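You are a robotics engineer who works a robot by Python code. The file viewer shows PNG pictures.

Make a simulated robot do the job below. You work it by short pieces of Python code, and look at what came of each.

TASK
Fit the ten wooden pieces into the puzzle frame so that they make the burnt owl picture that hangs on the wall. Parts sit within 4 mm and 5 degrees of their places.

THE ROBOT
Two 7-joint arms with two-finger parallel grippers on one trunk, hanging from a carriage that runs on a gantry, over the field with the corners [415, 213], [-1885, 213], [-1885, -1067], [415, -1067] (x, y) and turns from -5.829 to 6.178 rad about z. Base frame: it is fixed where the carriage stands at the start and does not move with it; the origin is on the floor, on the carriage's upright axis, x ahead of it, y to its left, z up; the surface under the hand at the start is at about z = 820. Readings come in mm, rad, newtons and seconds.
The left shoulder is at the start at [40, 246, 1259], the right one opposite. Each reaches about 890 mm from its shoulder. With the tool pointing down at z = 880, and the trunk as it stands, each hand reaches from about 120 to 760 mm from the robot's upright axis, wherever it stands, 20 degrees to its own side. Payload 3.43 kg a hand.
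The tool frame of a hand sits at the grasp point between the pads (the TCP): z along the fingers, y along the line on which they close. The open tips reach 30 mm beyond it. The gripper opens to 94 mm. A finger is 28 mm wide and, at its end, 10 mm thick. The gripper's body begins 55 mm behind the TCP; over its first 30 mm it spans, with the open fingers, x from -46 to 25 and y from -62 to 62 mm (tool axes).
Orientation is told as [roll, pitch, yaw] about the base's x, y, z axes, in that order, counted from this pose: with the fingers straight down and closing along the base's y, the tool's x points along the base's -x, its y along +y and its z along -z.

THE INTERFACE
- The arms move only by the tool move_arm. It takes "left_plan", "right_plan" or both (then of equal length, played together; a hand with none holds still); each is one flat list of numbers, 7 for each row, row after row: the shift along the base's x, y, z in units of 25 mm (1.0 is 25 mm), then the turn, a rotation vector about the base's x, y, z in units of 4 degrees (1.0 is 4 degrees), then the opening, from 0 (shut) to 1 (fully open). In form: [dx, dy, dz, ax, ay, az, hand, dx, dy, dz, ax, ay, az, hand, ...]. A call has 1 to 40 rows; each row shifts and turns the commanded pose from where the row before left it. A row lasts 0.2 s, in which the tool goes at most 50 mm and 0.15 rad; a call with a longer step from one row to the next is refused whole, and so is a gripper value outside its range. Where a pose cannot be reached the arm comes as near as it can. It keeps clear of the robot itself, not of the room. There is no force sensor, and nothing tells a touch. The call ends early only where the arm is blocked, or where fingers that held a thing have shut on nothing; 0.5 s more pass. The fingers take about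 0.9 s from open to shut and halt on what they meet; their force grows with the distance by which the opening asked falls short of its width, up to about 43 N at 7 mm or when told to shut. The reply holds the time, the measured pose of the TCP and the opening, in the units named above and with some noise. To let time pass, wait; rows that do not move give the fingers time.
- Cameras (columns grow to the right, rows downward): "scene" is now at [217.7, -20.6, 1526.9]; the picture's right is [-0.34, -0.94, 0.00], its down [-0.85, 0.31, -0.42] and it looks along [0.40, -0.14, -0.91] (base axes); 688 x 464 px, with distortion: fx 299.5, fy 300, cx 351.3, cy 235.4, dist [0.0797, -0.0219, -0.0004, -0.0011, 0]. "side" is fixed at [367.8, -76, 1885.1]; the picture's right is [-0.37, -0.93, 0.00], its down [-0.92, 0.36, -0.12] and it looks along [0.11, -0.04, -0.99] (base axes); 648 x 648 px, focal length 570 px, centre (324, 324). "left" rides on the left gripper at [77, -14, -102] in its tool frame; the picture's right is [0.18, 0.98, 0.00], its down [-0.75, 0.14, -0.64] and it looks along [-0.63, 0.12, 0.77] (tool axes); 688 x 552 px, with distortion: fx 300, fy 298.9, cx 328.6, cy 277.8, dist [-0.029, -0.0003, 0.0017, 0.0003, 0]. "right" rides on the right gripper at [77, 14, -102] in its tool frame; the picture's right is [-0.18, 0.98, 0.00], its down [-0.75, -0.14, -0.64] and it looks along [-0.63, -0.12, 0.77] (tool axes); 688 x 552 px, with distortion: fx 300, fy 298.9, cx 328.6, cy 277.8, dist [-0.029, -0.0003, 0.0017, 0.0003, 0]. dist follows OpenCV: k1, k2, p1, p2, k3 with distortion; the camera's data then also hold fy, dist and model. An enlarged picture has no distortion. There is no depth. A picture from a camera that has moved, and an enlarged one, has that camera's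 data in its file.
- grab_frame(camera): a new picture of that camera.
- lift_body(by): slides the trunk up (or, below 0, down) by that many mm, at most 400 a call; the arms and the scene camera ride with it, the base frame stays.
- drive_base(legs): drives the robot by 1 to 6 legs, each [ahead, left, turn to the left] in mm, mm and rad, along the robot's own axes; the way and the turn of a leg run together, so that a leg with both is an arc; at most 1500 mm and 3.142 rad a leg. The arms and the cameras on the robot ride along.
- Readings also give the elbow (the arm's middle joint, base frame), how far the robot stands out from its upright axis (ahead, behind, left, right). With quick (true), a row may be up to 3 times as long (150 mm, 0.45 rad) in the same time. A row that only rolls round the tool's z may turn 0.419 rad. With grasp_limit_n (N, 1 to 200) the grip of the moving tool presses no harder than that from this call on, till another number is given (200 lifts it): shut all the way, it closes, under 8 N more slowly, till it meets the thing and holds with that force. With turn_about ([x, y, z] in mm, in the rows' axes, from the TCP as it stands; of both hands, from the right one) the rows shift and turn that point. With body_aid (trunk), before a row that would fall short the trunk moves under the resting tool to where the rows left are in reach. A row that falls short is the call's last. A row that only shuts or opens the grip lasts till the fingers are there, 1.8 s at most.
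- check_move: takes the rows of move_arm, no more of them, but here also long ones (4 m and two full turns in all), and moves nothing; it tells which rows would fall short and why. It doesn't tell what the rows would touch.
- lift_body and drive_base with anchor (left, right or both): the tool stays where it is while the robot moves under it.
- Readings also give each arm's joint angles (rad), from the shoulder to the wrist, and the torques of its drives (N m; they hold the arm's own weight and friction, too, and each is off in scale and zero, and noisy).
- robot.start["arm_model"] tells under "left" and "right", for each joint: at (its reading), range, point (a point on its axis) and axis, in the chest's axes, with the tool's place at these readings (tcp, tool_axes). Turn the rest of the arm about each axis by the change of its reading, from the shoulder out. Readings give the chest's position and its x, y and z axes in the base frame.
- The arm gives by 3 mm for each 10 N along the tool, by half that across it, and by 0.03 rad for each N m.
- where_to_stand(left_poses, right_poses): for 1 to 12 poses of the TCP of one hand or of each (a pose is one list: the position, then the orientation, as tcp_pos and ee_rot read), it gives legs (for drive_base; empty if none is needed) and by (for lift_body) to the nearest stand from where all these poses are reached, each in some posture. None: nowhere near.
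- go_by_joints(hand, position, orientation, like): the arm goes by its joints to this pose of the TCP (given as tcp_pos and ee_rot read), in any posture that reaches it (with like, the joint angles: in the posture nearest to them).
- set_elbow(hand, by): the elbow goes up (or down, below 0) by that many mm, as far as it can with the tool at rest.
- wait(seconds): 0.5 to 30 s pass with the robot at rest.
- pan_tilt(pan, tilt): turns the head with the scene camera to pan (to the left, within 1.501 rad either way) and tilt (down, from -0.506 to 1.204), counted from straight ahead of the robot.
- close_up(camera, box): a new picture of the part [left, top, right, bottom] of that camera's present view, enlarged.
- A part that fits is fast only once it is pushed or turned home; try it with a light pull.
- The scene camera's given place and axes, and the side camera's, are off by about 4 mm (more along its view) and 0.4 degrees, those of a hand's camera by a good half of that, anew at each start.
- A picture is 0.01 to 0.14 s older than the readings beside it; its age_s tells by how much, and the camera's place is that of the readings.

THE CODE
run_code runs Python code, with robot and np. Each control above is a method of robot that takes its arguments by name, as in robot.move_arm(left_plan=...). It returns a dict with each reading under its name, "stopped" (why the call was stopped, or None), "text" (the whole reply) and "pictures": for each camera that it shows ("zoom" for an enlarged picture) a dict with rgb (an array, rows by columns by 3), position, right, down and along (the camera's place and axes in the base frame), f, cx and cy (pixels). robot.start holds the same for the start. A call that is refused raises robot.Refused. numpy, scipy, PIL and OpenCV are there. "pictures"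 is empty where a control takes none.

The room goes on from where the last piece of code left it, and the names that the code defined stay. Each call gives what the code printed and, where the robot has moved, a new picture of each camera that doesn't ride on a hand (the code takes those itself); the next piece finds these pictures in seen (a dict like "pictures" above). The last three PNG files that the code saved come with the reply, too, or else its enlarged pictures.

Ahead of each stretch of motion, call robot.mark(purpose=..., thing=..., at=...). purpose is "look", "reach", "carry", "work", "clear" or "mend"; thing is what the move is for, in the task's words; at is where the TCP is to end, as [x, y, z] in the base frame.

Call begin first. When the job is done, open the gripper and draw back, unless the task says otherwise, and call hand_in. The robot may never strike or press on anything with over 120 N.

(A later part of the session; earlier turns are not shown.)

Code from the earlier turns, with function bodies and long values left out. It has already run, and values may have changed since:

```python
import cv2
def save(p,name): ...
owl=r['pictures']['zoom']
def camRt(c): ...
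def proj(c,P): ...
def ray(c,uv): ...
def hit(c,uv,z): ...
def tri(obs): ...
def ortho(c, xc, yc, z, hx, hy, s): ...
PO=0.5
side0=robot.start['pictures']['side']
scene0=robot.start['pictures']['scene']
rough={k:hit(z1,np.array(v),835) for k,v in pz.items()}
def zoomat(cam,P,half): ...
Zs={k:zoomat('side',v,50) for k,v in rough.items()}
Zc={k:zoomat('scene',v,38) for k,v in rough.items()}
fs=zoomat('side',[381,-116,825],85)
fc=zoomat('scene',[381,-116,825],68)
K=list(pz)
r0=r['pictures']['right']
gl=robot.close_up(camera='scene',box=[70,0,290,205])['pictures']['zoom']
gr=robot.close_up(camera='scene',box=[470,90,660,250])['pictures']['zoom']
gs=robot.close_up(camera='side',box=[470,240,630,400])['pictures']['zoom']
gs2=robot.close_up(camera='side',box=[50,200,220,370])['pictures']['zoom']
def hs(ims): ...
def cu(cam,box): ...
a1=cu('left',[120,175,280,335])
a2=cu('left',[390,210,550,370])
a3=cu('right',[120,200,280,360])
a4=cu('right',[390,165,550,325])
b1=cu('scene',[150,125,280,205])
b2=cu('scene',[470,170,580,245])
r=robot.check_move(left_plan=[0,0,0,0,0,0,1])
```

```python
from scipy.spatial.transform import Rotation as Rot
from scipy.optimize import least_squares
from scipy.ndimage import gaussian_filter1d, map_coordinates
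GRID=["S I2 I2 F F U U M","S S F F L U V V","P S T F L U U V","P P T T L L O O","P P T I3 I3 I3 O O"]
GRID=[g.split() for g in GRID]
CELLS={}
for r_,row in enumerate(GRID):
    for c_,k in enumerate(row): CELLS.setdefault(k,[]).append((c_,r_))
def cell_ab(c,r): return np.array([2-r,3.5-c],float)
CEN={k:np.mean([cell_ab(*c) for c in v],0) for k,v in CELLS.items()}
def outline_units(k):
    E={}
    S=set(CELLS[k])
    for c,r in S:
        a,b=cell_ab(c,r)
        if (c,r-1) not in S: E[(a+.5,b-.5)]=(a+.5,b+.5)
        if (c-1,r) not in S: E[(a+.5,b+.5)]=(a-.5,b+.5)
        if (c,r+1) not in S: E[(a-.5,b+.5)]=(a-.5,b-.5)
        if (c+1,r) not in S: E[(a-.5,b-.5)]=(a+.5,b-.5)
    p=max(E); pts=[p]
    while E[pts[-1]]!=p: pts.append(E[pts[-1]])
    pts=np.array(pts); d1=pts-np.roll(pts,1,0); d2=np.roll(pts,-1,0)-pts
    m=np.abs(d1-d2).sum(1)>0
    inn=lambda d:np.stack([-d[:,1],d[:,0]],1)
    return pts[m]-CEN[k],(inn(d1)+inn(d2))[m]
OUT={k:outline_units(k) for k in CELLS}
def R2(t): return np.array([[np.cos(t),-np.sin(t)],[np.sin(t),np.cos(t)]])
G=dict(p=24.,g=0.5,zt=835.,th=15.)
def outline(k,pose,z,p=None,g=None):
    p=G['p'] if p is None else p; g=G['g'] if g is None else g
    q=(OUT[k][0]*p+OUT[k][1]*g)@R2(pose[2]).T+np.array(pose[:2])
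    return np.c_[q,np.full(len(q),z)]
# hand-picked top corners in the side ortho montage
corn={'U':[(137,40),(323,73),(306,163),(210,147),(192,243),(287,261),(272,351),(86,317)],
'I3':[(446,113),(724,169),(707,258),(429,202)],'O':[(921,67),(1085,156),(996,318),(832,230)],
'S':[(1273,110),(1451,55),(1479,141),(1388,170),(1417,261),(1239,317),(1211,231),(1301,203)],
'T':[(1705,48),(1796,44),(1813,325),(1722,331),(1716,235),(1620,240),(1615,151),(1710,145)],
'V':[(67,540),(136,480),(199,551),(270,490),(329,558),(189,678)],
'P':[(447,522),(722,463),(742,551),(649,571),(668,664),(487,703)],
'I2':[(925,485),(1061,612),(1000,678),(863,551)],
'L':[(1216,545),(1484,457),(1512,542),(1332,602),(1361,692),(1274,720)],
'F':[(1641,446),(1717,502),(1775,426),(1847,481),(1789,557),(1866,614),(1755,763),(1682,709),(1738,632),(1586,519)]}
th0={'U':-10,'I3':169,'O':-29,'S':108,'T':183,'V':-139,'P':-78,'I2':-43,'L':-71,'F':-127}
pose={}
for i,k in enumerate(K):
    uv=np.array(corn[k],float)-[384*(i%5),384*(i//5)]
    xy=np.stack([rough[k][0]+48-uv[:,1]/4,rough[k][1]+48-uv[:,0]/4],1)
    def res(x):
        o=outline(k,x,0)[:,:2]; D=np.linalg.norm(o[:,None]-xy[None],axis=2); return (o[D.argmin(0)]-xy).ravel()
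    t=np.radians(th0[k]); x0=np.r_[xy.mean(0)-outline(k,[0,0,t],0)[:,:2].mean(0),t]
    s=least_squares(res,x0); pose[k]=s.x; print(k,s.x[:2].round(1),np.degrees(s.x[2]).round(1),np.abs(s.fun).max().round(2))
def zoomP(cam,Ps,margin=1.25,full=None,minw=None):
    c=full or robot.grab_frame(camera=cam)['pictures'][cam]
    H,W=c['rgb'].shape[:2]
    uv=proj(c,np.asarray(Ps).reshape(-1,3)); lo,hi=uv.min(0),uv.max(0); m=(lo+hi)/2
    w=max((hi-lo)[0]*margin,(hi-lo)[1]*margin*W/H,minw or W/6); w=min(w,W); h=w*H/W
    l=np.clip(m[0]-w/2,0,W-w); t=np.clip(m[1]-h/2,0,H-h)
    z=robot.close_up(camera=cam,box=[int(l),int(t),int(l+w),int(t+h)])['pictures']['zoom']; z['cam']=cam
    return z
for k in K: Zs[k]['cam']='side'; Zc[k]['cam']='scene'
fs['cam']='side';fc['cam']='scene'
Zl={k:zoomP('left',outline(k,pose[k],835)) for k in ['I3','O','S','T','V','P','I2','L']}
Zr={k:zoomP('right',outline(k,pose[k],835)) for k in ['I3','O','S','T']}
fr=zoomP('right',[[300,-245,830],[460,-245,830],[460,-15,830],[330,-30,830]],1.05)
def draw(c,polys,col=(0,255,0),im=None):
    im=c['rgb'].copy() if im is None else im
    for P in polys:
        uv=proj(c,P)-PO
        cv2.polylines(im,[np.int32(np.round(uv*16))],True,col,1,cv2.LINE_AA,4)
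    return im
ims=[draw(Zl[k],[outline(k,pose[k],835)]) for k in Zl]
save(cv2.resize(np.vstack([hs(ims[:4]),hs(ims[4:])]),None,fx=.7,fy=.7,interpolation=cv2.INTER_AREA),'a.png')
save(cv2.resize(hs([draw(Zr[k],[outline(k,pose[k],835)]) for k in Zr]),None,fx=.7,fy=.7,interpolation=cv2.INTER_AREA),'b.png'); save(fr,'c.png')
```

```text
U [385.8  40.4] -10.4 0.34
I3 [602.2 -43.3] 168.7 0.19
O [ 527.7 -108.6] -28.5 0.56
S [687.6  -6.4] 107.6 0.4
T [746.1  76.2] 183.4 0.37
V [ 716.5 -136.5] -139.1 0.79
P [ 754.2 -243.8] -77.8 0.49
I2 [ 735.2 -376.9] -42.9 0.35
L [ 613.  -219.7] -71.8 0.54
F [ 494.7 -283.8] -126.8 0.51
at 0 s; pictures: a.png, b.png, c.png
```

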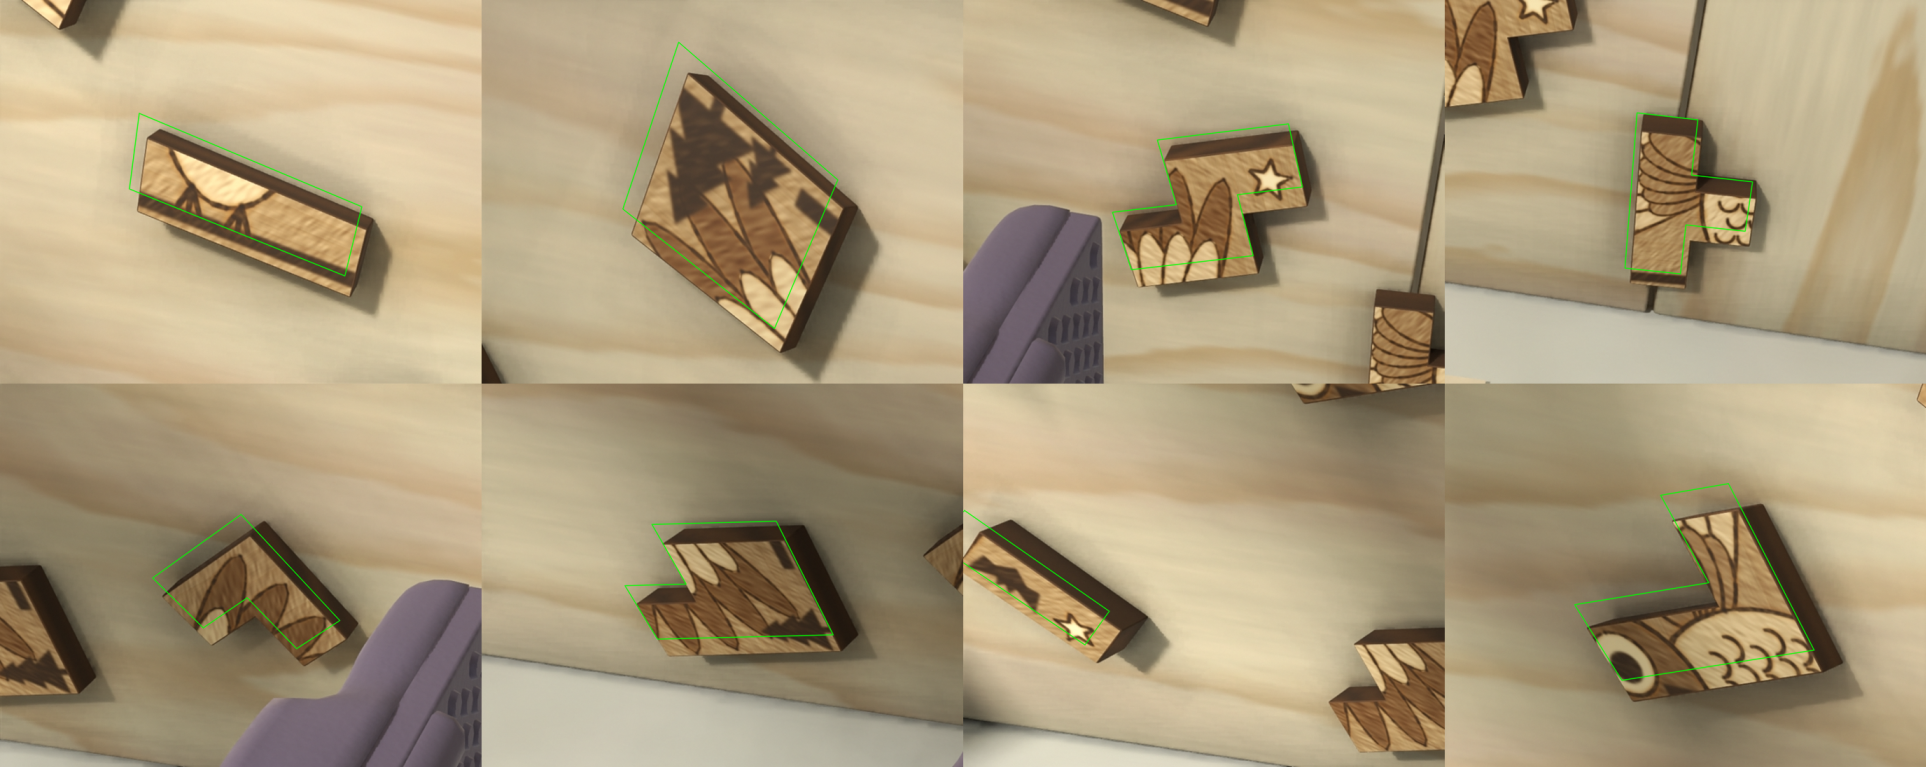

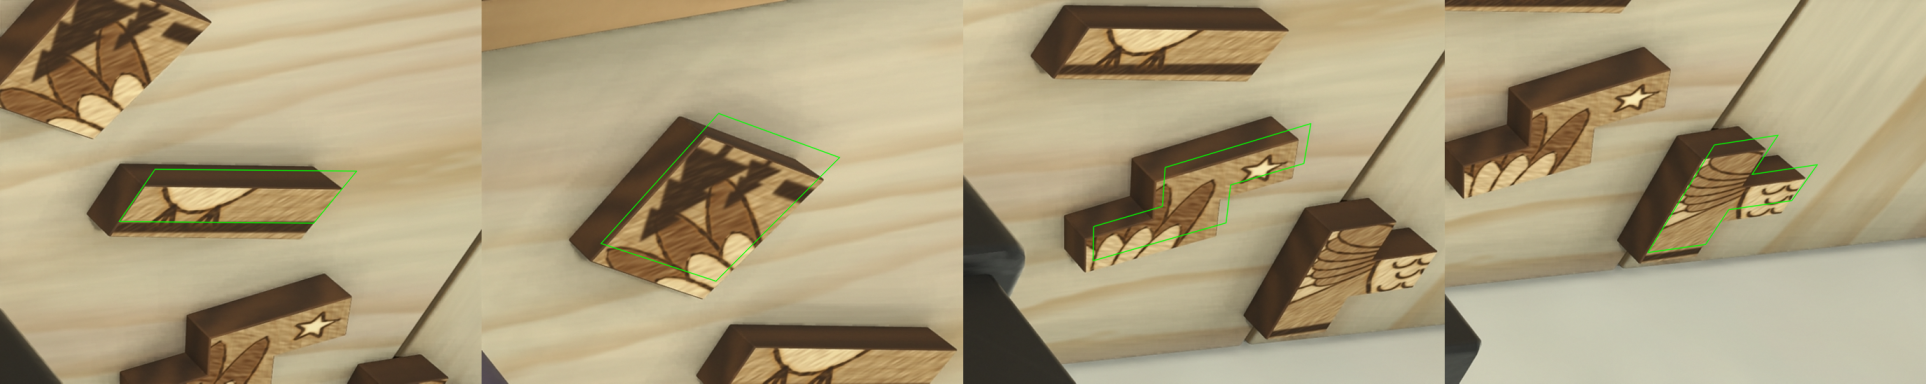

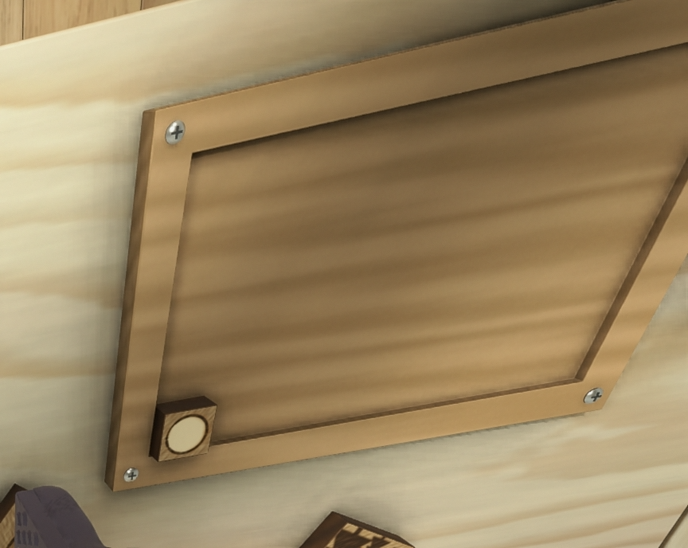

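```python
CORR={c:np.zeros(6) for c in ['side','scene','left','right']}
def cor(c,d=None):
    d=CORR[c['cam']] if d is None else d
    if '_R' not in c: c['_R'],c['_t']=camRt(c)
    R,t=c['_R'],c['_t']; Rn=Rot.from_rotvec(d[3:]).as_matrix()@R
    o={k:v for k,v in c.items() if k[0]!='_'}; o.update(position=t+d[:3]@R,right=Rn[0],down=Rn[1],along=Rn[2]); return o
def patch(c,ps,z,h=50,s=4):
    n=int(2*h*s); v,u=np.mgrid[0:n,0:n]
    q=np.stack([h-(v+.5)/s,h-(u+.5)/s],-1)@R2(ps[2]).T+ps[:2]
    uv=proj(c,np.concatenate([q,np.full((n,n,1),z)],-1)).astype(np.float32)
    return cv2.remap(c['rgb'],uv[...,0]-PO,uv[...,1]-PO,cv2.INTER_LINEAR)
def pmask(k,h=50,s=4,g=1.2):
    o=outline(k,[0,0,0],0,g=g); m=np.zeros((int(2*h*s),)*2,np.uint8)
    cv2.fillPoly(m,[np.int32(np.round(np.stack([(h-o[:,1])*s-.5,(h-o[:,0])*s-.5],1)))],255); return m
gray=lambda im:im.astype(np.float32)@np.float32([.45,.4,.15])
TPL={k:gray(patch(Zs[k],pose[k],835)) for k in K}
def align(c,k,ps,z,rng=14,dth=(0,)):
    best=None
    for d in dth:
        p2=np.array(ps,float)+[0,0,np.radians(d)]
        im=gray(patch(c,p2,z,50+rng))
        S=np.nan_to_num(cv2.matchTemplate(im,TPL[k],cv2.TM_CCOEFF_NORMED,mask=pmask(k)),nan=-1,posinf=-1,neginf=-1)
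        v,u=np.unravel_index(S.argmax(),S.shape)
        if best is None or S[v,u]>best[1]:
            best=(np.r_[p2[:2]+R2(p2[2])@[rng-v/4,rng-u/4],p2[2]],S[v,u])
    return best
def edge(c,A,B,inside,w=4,sign=-1,trim=.12,mask=None):
    # line A-B (3D); 'inside' a 3D point on the inner side; sign -1: gets darker outward
    if 'gray' not in c: c['gray']=gray(c['rgb'])
    a,b,i=proj(c,np.array([A,B,inside])); L=np.linalg.norm(b-a)
    if L<12 or L>6000: return None
    t=(b-a)/L; n=np.array([-t[1],t[0]]); 
    if n@(i-a)>0: n=-n
    ss=np.arange(max(3,min(trim*L,25)),L-max(3,min(trim*L,25)),1.5); P=a+ss[:,None]*t
    H,W=c['gray'].shape; ok=(P[:,0]>w+3)&(P[:,0]<W-w-3)&(P[:,1]>w+3)&(P[:,1]<H-w-3)
    P=P[ok]; ss=ss[ok]
    if mask is not None and len(P):
        ok=~mask[P[:,1].astype(int),P[:,0].astype(int)]; P=P[ok]; ss=ss[ok]
    if len(P)<8: return None
    o=np.arange(-w-2,w+2.01,.25); Q=P[:,None]+o[None,:,None]*n-PO
    S=map_coordinates(c['gray'],[Q[...,1],Q[...,0]],order=1)
    D=sign*gaussian_filter1d(S,3,axis=1,order=1)*4 if sign else np.abs(gaussian_filter1d(gaussian_filter1d(S,2,axis=0),3,axis=1,order=1)*4)
    f=(ss-ss[0])/(ss[-1]-ss[0]); idx=np.arange(len(P))
    def sc(o0,o1):
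        x=((o0[...,None]*(1-f)+o1[...,None]*f)+w+2)*4; x=np.clip(x,0,len(o)-1.001); x0=x.astype(int); fr_=x-x0
        return (D[idx,x0]*(1-fr_)+D[idx,x0+1]*fr_).mean(-1)
    g0,g1=np.meshgrid(np.arange(-w,w+.01,.5),np.arange(-w,w+.01,.5)); s=sc(g0,g1); j=s.argmax(); o0,o1=g0.flat[j],g1.flat[j]
    g0,g1=np.meshgrid(o0+np.arange(-.6,.61,.06),o1+np.arange(-.6,.61,.06)); s=sc(g0,g1); j=s.argmax(); o0,o1=g0.flat[j],g1.flat[j]
    if max(abs(o0),abs(o1))>w: return None
    p0,p1=P[0]+o0*n,P[-1]+o1*n
    return np.array([p0*.8+p1*.2,p0*.2+p1*.8]),s.flat[j],len(P)
def poly_edges(c,poly,w=4,sign=-1,only_facing=None,mask=None,minsc=4):
    out=[]; N=len(poly)
    for i in range(N):
        A,B=poly[i],poly[(i+1)%N]; d=(B-A)/np.linalg.norm(B-A); inn=np.array([-d[1],d[0],0]); M=(A+B)/2
        v=np.array(c['position'])-M; facing=-(inn@v)/v[2]
        if only_facing is not None and facing<only_facing: continue
        e=edge(c,A,B,M+inn,w,sign,mask=mask)
        if e and e[1]>minsc: out.append((i,e[0],e[1],facing))
    return out
def line_res(c,poly,es):
    uv=proj(c,poly); N=len(poly); r=[]
    for e in es:
        a,b=uv[e[0]],uv[(e[0]+1)%N]; t=(b-a)/np.linalg.norm(b-a); r+=list((e[1]-a)@np.array([-t[1],t[0]]))
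    return np.array(r)
def fit_piece(c,k,ps,z,w=5,mask=None):
    for ww in (w,2.5):
        es=poly_edges(c,outline(k,ps,z),ww,mask=mask)
        s=least_squares(lambda x:line_res(c,outline(k,x,z),es),ps,loss='soft_l1',f_scale=.5); ps=s.x
    return ps,es,np.sqrt(np.mean(s.fun**2))
OBS=[]
for D_ in (Zs,Zc,Zl,Zr):
    for k,c in D_.items():
        cc=cor(c); ps,sc=align(cc,k,pose[k],835,dth=(-2,-1,0,1,2)); ps,es,rms=fit_piece(cc,k,ps,835)
        OBS.append((c,k,'top',es)); print(c['cam'],k,round(float(sc),2),(ps-pose[k])[:2].round(1),np.degrees(ps[2]-pose[k][2]).round(2),len(es),rms.round(2))
```

```text
side U 1.0 [-0.1  0.2] 0.08 8 0.88
side I3 1.0 [-0.1  0.1] -0.3 4 1.04
side O 1.0 [-0.2 -0. ] -0.53 4 1.02
side S 1.0 [-0.1  0.3] -0.2 8 1.08
side T 1.0 [-0.1 -0.1] 0.1 8 1.07
side V 1.0 [-0.4  0.3] -0.3 6 1.33
side P 1.0 [-0.2  0.2] 0.1 6 1.18
side I2 1.0 [-0.3 -0.2] -0.69 3 1.13
side L 1.0 [-0.1  0.2] -0.14 6 1.04
side F 1.0 [-0.2 -0. ] 0.32 10 1.08
scene U 0.94 [-2.1 -7.4] 0.31 7 0.97
scene I3 0.99 [-4.  -5.9] 0.35 4 1.54
scene O 0.99 [-2.1 -6.1] -0.07 3 0.92
scene S 0.96 [-5.3 -5.6] 0.19 8 1.16
scene T 0.94 [-6.9 -6.8] 0.11 8 1.2
scene V 0.97 [-3.6 -4.2] -1.67 4 0.84
scene P 0.99 [-2.7 -4. ] 0.07 5 0.68
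scene I2 0.99 [-0.9 -4.9] -0.14 2 0.22
scene L 0.98 [-2.3 -3.8] -1.16 5 1.03
scene F 0.98 [-0.5 -5.4] 0.53 10 0.98
left I3 1.0 [6.7 2.1] -0.12 4 1.1
left O 0.99 [6.4 1.4] -0.45 4 1.37
left S 0.99 [7.  2.3] -0.07 7 1.02
left T 0.99 [7.3 2.7] 0.19 8 0.77
left V 0.99 [7.3 1.6] -0.35 4 1.13
left P 1.0 [7.5 1.3] -0.25 5 0.68
left I2 0.96 [7.8 0.6] -0.28 2 0.0
left L 0.99 [7.  1.2] 0.13 4 0.74
right I3 1.0 [ 7.7 -0.9] -0.47 2 0.02
right O 0.99 [ 7.7 -1.4] -0.51 2 0.08
right S 0.99 [ 8.4 -0.9] -0.22 4 0.28
right T 0.98 [ 8.7 -0.1] 0.53 5 0.5
at 0 s; pictures: none, as the robot has not moved
```

```python
G.update(g=0.75,gb=0.5)
CAMS=['side','scene','left','right']
PRI={'side':np.r_[3,3,6,[np.radians(.35)]*3],'scene':np.r_[3,3,6,[np.radians(.35)]*3],'left':np.r_[1.7,1.7,3,[np.radians(.2)]*3],'right':np.r_[1.7,1.7,3,[np.radians(.2)]*3]}
def BA0():
    gk=['p','g','zt','th','gb']
    x0=np.concatenate([CORR[c] for c in CAMS]+[[G[k] for k in gk]]+[pose[k] for k in K])
    def un(x):
        return {c:x[6*i:6*i+6] for i,c in enumerate(CAMS)},dict(zip(gk,x[24:29])),{k:x[29+3*i:32+3*i] for i,k in enumerate(K)}
    def f(x):
        C,g,P=un(x); r=[]
        for c,k,ty,es in OBS:
            cc=cor(c,C[c['cam']])
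            poly=outline(k,P[k],g['zt'],g['p'],g['g']) if ty=='top' else outline(k,P[k],g['zt']-g['th'],g['p'],g['gb'])
            r.append(line_res(cc,poly,es)/.4)
        r+= [C[c]/PRI[c] for c in CAMS]+[[(g['th']-15)/5,(g['gb']-.5)/1]]
        return np.concatenate(r)
    s=least_squares(f,x0,loss='soft_l1',f_scale=1.5,x_scale='jac'); C,g,P=un(s.x)
    CORR.update(C);G.update(g);pose.update(P)
    sd=np.sqrt(np.diag(np.linalg.inv(s.jac.T@s.jac)))
    print('rms',np.sqrt(np.mean(s.fun**2))*.4,np.median(np.abs(s.fun))*.4)
    for i,c in enumerate(CAMS): print(c,C[c][:3].round(2),np.degrees(C[c][3:]).round(2),sd[6*i:6*i+3].round(2))
    print({k:round(v,3) for k,v in g.items()},sd[24:29].round(2))
BA0()
OBS=[]
for D_ in (Zs,Zc,Zl,Zr):
    for k,c in D_.items():
        cc=cor(c); OBS.append((c,k,'top',poly_edges(cc,outline(k,pose[k],G['zt']),2.5)))
        OBS.append((c,k,'bot',poly_edges(cc,outline(k,pose[k],G['zt']-G['th'],g=.5),6,+1,only_facing=.3,minsc=10)))
BA0()
for k in K: print(k,pose[k][:2].round(1),np.degrees(pose[k][2]).round(1))
save(hs([patch(cor(Zs['U']),pose['U'],G['zt'],42,10),patch(cor(Zl['O']),pose['O'],G['zt'],42,10)]),'a.png')
save(hs([ortho(cor(c),388,-130,826,85,120,4) for c in (fs,fc)]),'b.png')
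save(ortho(cor(fr),388,-130,826,85,120,4),'c.png')
```

```text
rms 0.4497000673933568 0.17620180001924163
side [-1.43 -0.05 -2.84] [-0.33  0.05  0.08] [1.65 1.72 3.34]
scene [-0.67 -5.01 -5.69] [-0.02  0.58 -0.47] [1.32 1.35 2.39]
left [-0.53 -1.53  1.48] [0.11 0.08 0.06] [1.41 1.47 2.12]
right [ 0.23 -0.23 -1.3 ] [-0.03  0.08  0.18] [1.54 1.38 2.15]
{'p': np.float64(24.042), 'g': np.float64(0.717), 'zt': np.float64(832.644), 'th': np.float64(15.0), 'gb': np.float64(0.5)} [0.11 0.02 2.84 5.   1.  ]
rms 0.3531378908347329 0.1760160532729189
side [-1.79 -0.25 -1.27] [-0.29  0.05  0.06] [1.63 1.76 3.33]
scene [-0.92 -4.35 -4.47] [-0.    0.58 -0.49] [1.35 1.36 2.44]
left [-0.13 -2.45  2.48] [0.09 0.1  0.05] [1.38 1.59 2.32]
right [-0.22  0.41 -2.77] [-0.15  0.17  0.27] [1.52 1.41 2.32]
{'p': np.float64(24.038), 'g': np.float64(0.732), 'zt': np.float64(831.524), 'th': np.float64(14.023), 'gb': np.float64(0.528)} [0.11 0.02 2.99 0.11 0.05]
U [391.6  41.4] -10.3
I3 [609.4 -42.2] 168.5
O [ 534.4 -108.2] -29.0
S [695.5  -4.9] 107.5
T [754.2  78.2] 183.6
V [ 724.6 -135.9] -139.3
P [ 762.7 -244. ] -77.6
I2 [ 744.  -378.1] -43.5
L [ 620.3 -219.9] -71.8
F [ 501.7 -284.5] -126.6
at 0 s; pictures: a.png, b.png, c.png
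```

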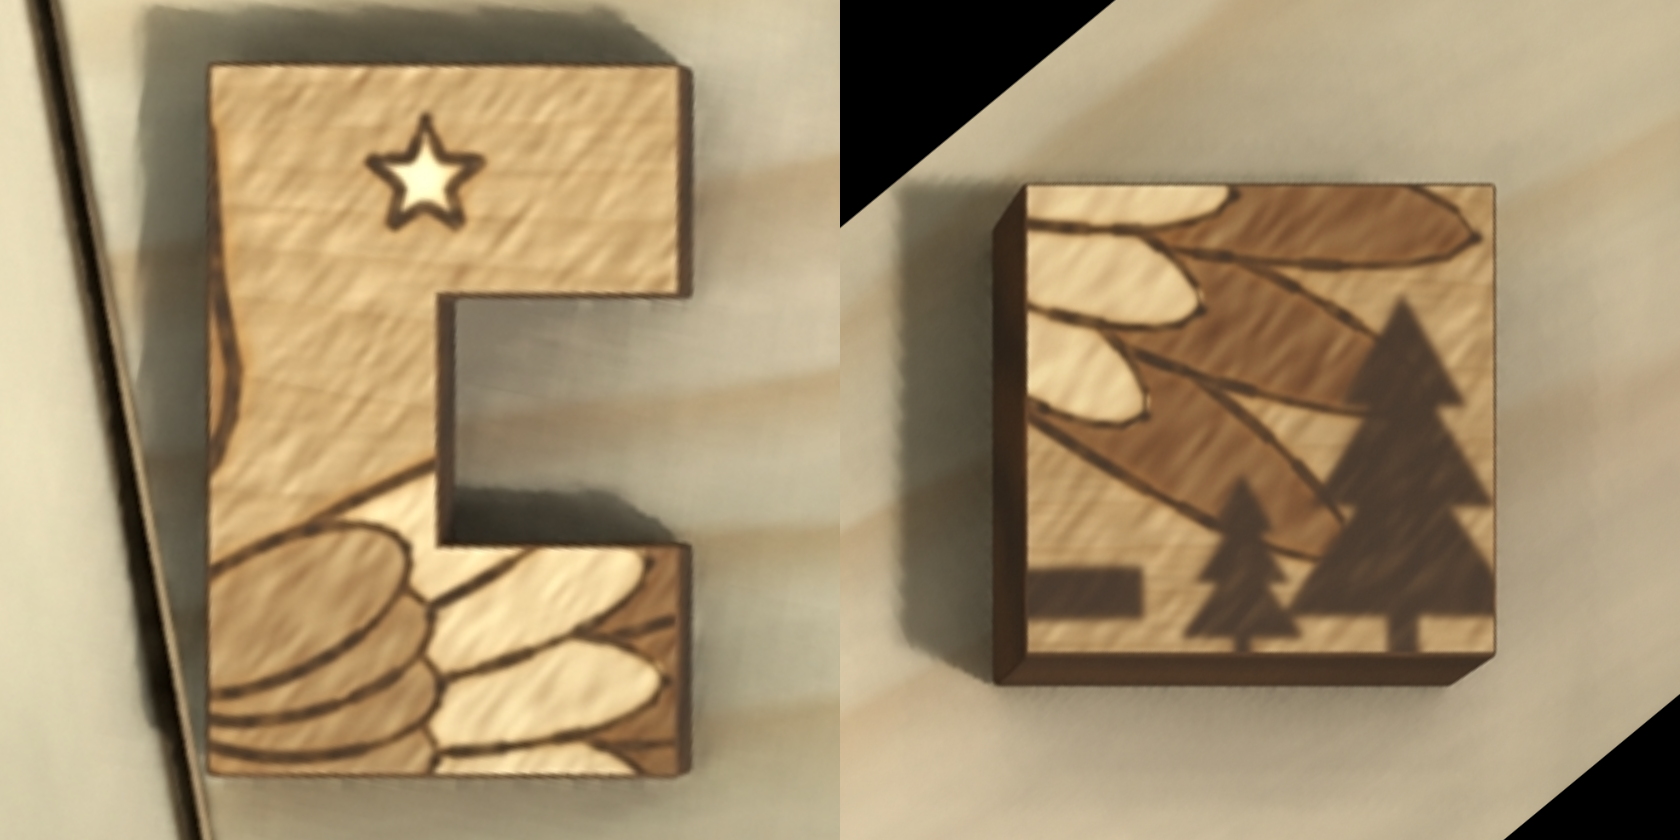

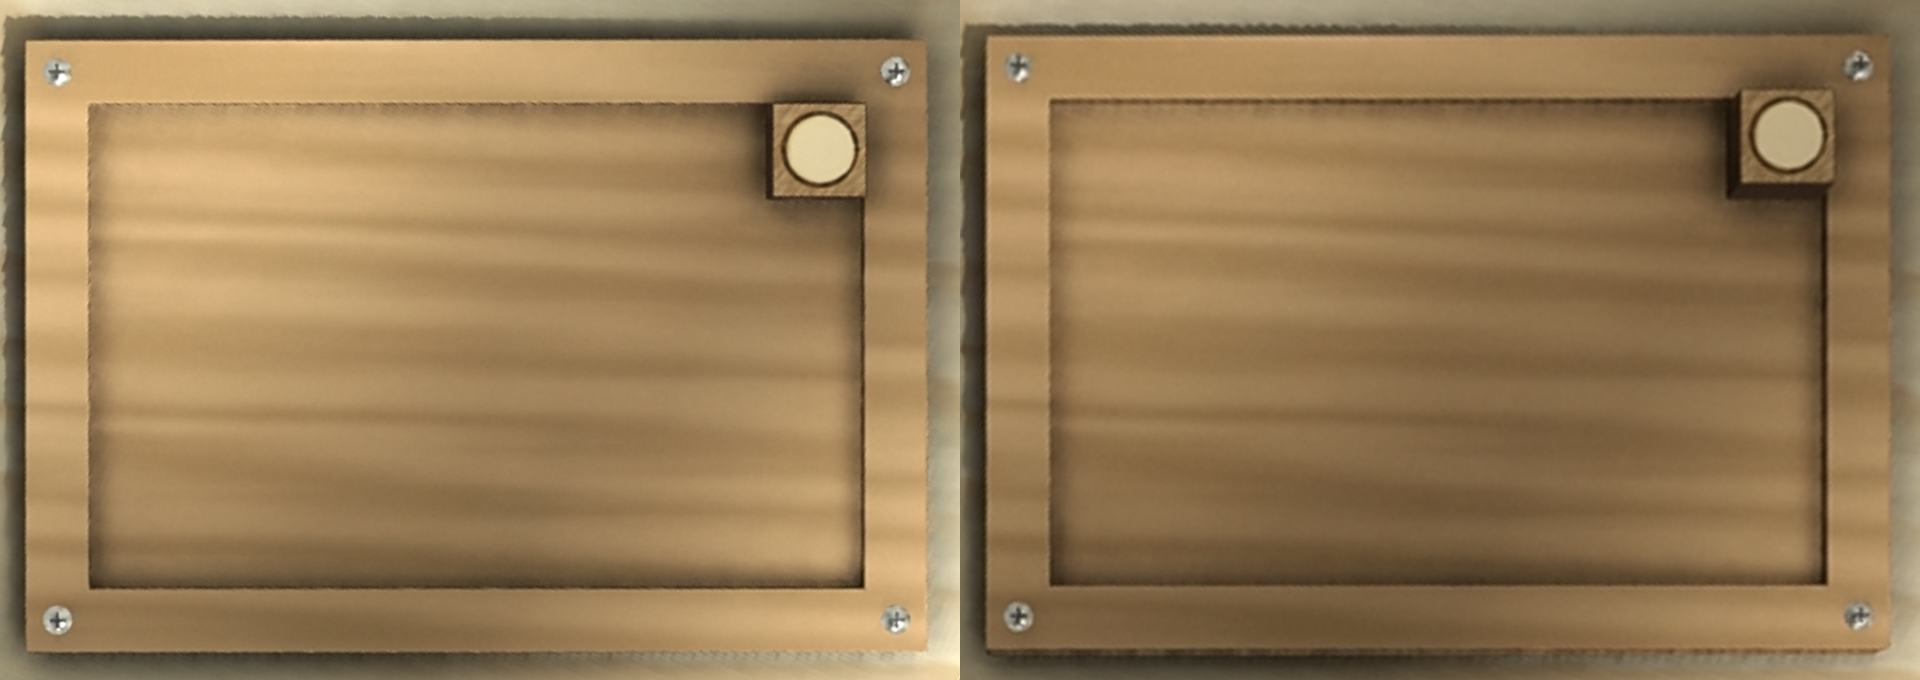

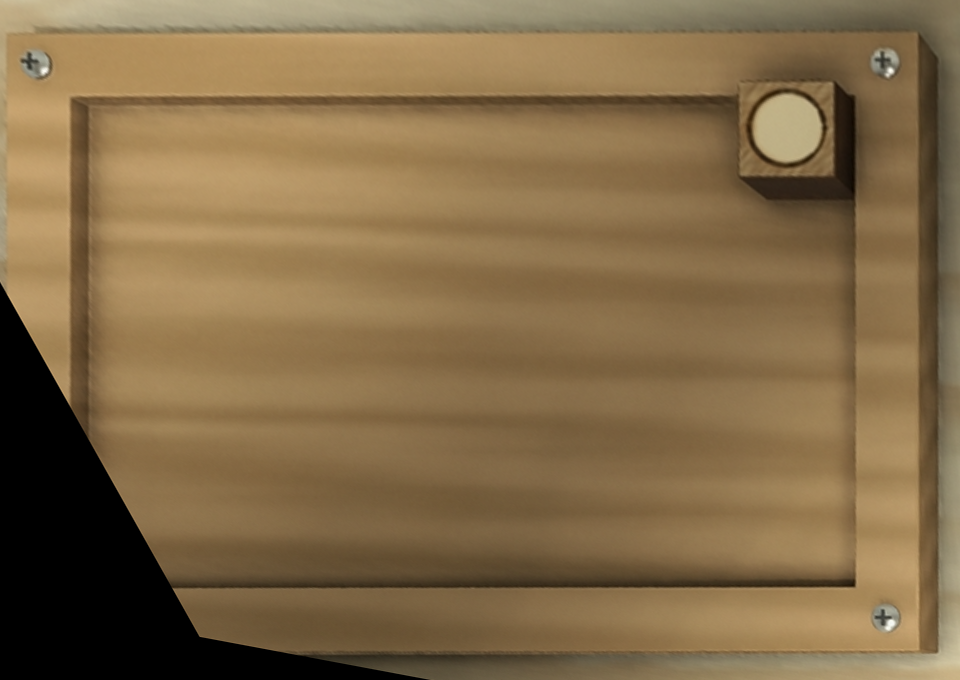

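```python
FR=dict(x=386.7,y=-129.,t=0.,zr=823.5,zf=818.5,zm=832.5,e=.5,w=16.,gm=0.2)
def frect(F,e,z):
    hx,hy=60+e,96+e
    q=np.array([[hx,hy],[-hx,hy],[-hx,-hy],[hx,-hy]])@R2(F['t']).T+[F['x'],F['y']]; return np.c_[q,np.full(4,z)]
def target(k,F=None):
    F=F or FR; return np.r_[R2(F['t'])@(CEN[k]*24)+[F['x'],F['y']],F['t']]
def fpoly(ty,F=None):
    F=F or FR
    if ty=='in': return frect(F,F['e'],F['zr'])
    if ty=='floor': return frect(F,F['e'],F['zf'])
    if ty=='out': return frect(F,F['e']+F['w'],F['zr'])
    if ty=='moon': return outline('M',target('M',F),F['zm'],24,F['gm'])
save(hs([draw(cor(c),[fpoly(t) for t in ('in','out','moon')]) for c in (fs,fc,fr)]),'a.png')
# wall: poster corners
ws=cu('side',[155,60,345,200]); ws['cam']='side'; owl['cam']='scene'
wl=cu('left',[0,240,150,360]); wl['cam']='left'; wr=cu('right',[540,355,688,510]); wr['cam']='right'
save(hs([ws,wl,wr]),'b.png'); print(ws['rgb'].shape,wl['rgb'].shape)
AM=robot.start['arm_model']
def fk(h,q,chest=(0,0,1259.1),head=0.):
    m=AM[h]; R=Rot.from_rotvec([0,0,head]).as_matrix(); t=np.array(chest,float); pts=[];axs=[];Ts=[]
    for i in range(7):
        p=np.array(m['point'][i]);a=np.array(m['axis'][i]);a=a/np.linalg.norm(a)
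        pts.append(R@p+t);axs.append(R@a)
        d=q[i]-m['at'][i]; Kx=np.array([[0,-a[2],a[1]],[a[2],0,-a[0]],[-a[1],a[0],0]]); Ri=np.eye(3)+np.sin(d)*Kx+(1-np.cos(d))*Kx@Kx
        t=t+R@(p-Ri@p); R=R@Ri; Ts.append((R,t))
    return R@m['tcp']+t,R@np.array(m['tool_axes']).T,np.array(pts),np.array(axs),Ts
side0['cam']='side';scene0['cam']='scene'
ims=[]
for c in (side0,scene0):
    cc=cor(c); cc=dict(cc); cc['rgb']=cv2.resize(c['rgb'],None,fx=1.5,fy=1.5,interpolation=cv2.INTER_CUBIC)
    for kk in ('f','fy','cx','cy'):
        if kk in cc: cc[kk]=cc[kk]*1.5
    im=cc['rgb'].copy()
    for h in ('left','right'):
        p,R,pts,axs,_=fk(h,AM[h]['at']); P=np.vstack([pts[3:],p])
        for a,b in zip(P[:-1],P[1:]): draw(cc,[np.array([a,b])],(0,255,0),im) if c is side0 or a[2]<1415 else None
        for i in (4,5): draw(cc,[np.array([pts[i]-50*axs[i],pts[i]+50*axs[i]])],(255,0,0),im)
    ims.append(im)
save(hs(ims),'c.png')
```

```text
(648, 648, 3) (548, 688, 3)
at 0 s; pictures: none, as the robot has not moved
```

View /workdir/runs/start0/a.png

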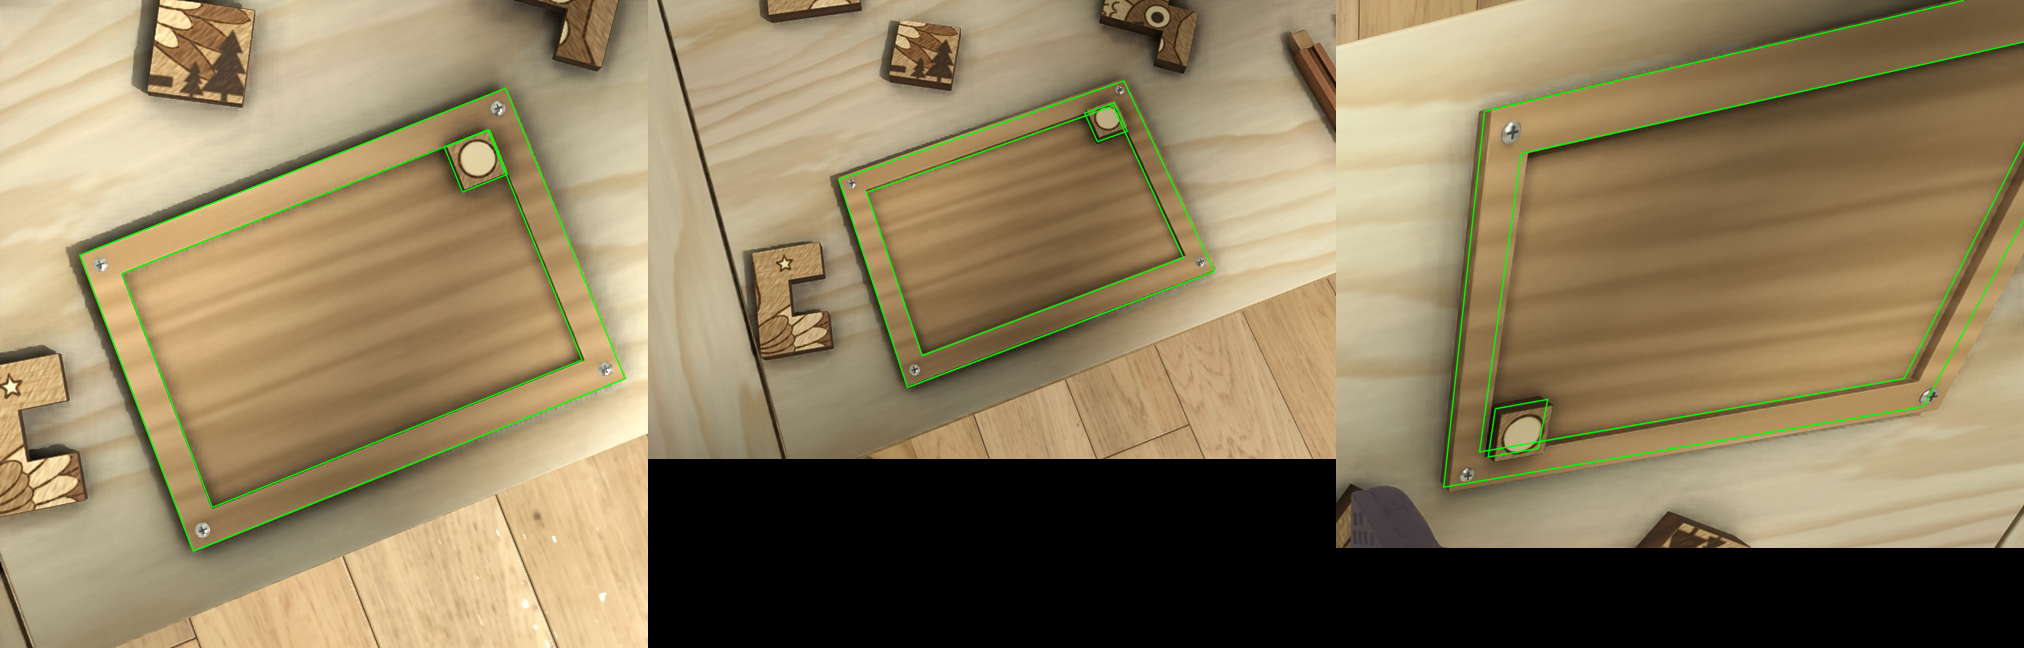

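View /workdir/runs/start0/b.png

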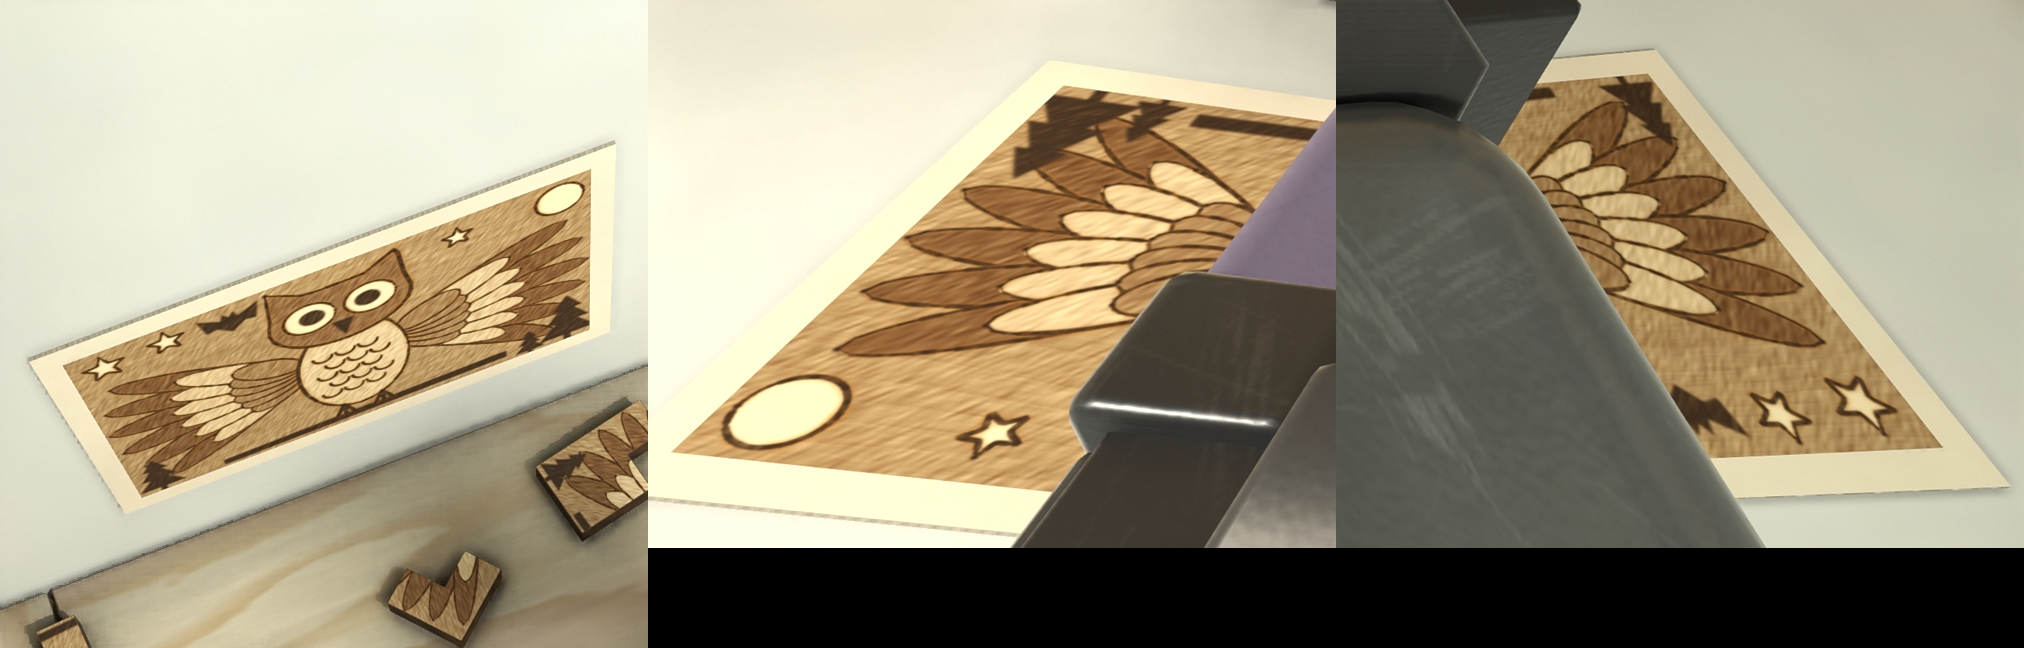

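View /workdir/runs/start0/c.png

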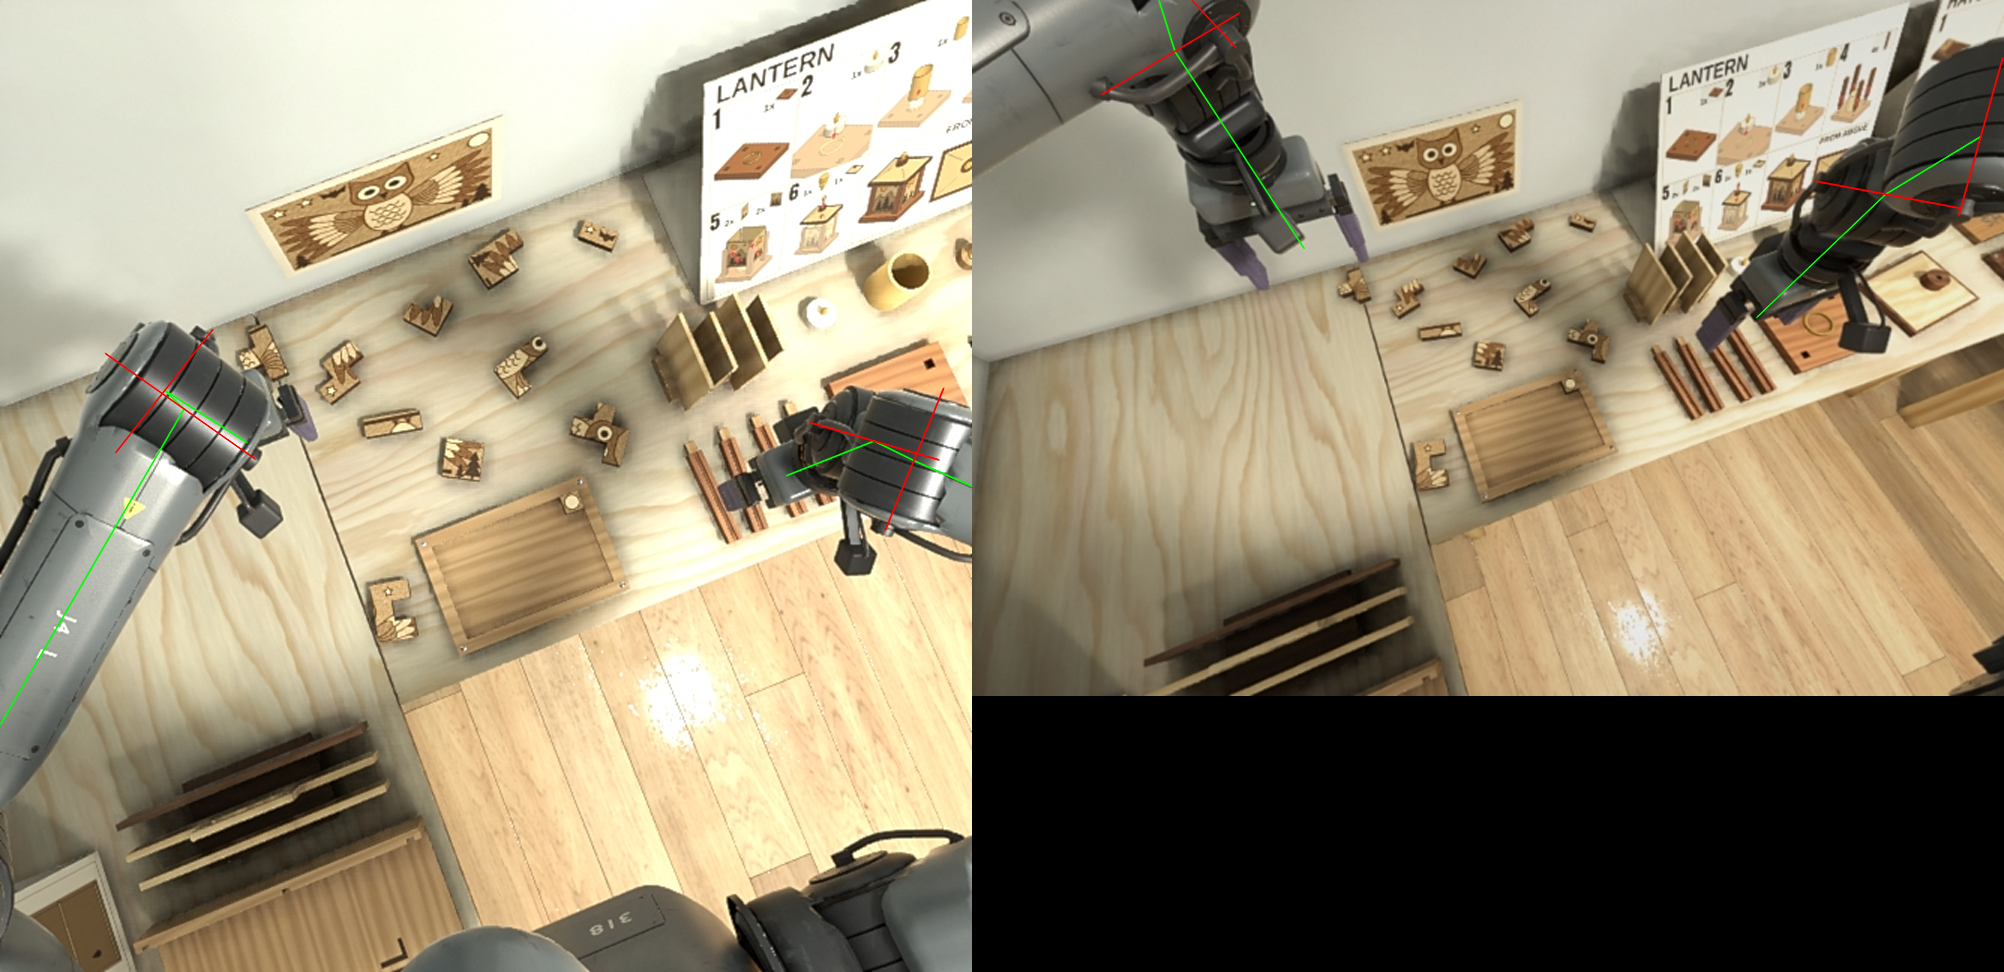

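```python
for nm,ob in {'TL':[(ws,(63.5,365.5)),(owl,(94.5,199)),(wr,(1943-1336,447))],'TR':[(ws,(591.5,169.5)),(owl,(576.5,73.5)),(wl,(672-648,452))],'BR':[(ws,(591,329)),(owl,(571,303)),(wl,(1064-648,85))],'BL':[(ws,(141.5,498)),(owl,(175,416.5)),(wr,(1648-1336,74))]}.items():
    P,e=tri([(cor(c),np.array(uv)) for c,uv in ob]); print(nm,P.round(1),np.round(e,1))
print('table edge',hit(cor(ws),np.array([[56,589],[640,367]]),G['zt']-14).round(1))
gs['cam']='side'
for z in (1061.5+80,1061.5+100,1061.5+120):
    print('box',z,(hit(cor(gs),np.array([[185,165],[303,125],[200,222],[143,262],[200,385]]),z)-[368.5,-387.5,1061.5]).round().tolist())
FR.update(zr=828,zf=822.5,zm=836.5)
def fit_frame(views,ws_=(6,3,2),keys=('x','y','t','zr','zf','zm','e','w','gm')):
    for w in ws_:
        ob=[]
        for c in views:
            cc=cor(c)
            ob+= [(c,'in',poly_edges(cc,fpoly('in'),w,+1,minsc=2)),(c,'out',poly_edges(cc,fpoly('out'),w,-1,minsc=3)),(c,'moon',poly_edges(cc,fpoly('moon'),w,-1))]
            ob.append((c,'floor',[e for e in poly_edges(cc,fpoly('floor'),w,-1,minsc=2) if e[3]<-.3]))
        def f(x):
            F=dict(FR);F.update(zip(keys,x)); return np.concatenate([line_res(cor(c),fpoly(t,F),es) for c,t,es in ob])
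        s=least_squares(f,[FR[k] for k in keys],loss='soft_l1',f_scale=.4); FR.update(zip(keys,s.x))
        print({k:round(float(v),4 if k=='t' else 2) for k,v in FR.items()},np.median(np.abs(s.fun)).round(2),len(s.fun))
    return ob
Mz=[zoomP(c,fpoly('moon')) for c in ('side','scene','right')]
FOB=fit_frame([fs,fc,fr]+Mz)
save(hs([ortho(cor(c),*target('M')[:2],FR['zm'],25,25,12) for c in Mz]),'d.png')
save(hs([draw(cor(c),[fpoly(t) for t in ('in','out','moon','floor')]) for c in (fr,Mz[2])]),'e.png')
```

```text
TL [ 814.6   -0.4 1050.6] [0.2 0.2 0.1]
TR [ 814.9 -256.6 1050.7] [0.2 0.2 0.2]
BR [ 815.8 -257.4  889.8] [0.6 0.7 0.3]
BL [814.7  -0.3 890.5] [0.4 0.4 0.1]
table edge [[ 814.6   69.1  817.5]
 [ 816.  -289.   817.5]]
box 1141.5 [[48.0, 21.0, 80.0], [47.0, -21.0, 80.0], [29.0, 24.0, 80.0], [24.0, 47.0, 80.0], [-20.0, 46.0, 80.0]]
box 1161.5 [[47.0, 29.0, 100.0], [45.0, -12.0, 100.0], [29.0, 32.0, 100.0], [23.0, 54.0, 100.0], [-19.0, 53.0, 100.0]]
box 1181.5 [[46.0, 37.0, 120.0], [44.0, -3.0, 120.0], [28.0, 40.0, 120.0], [23.0, 61.0, 120.0], [-19.0, 60.0, 120.0]]
{'x': 386.54, 'y': -129.05, 't': 0.0009, 'zr': 829.83, 'zf': 824.87, 'zm': 839.4, 'e': 0.63, 'w': 15.51, 'gm': 0.71} 0.18 120
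{'x': 386.53, 'y': -129.08, 't': 0.001, 'zr': 829.92, 'zf': 825.16, 'zm': 839.49, 'e': 0.62, 'w': 15.51, 'gm': 0.71} 0.17 126
{'x': 386.54, 'y': -129.09, 't': 0.0011, 'zr': 829.86, 'zf': 825.15, 'zm': 839.44, 'e': 0.6, 'w': 15.52, 'gm': 0.72} 0.18 124
at 0 s; pictures: d.png, e.png
```

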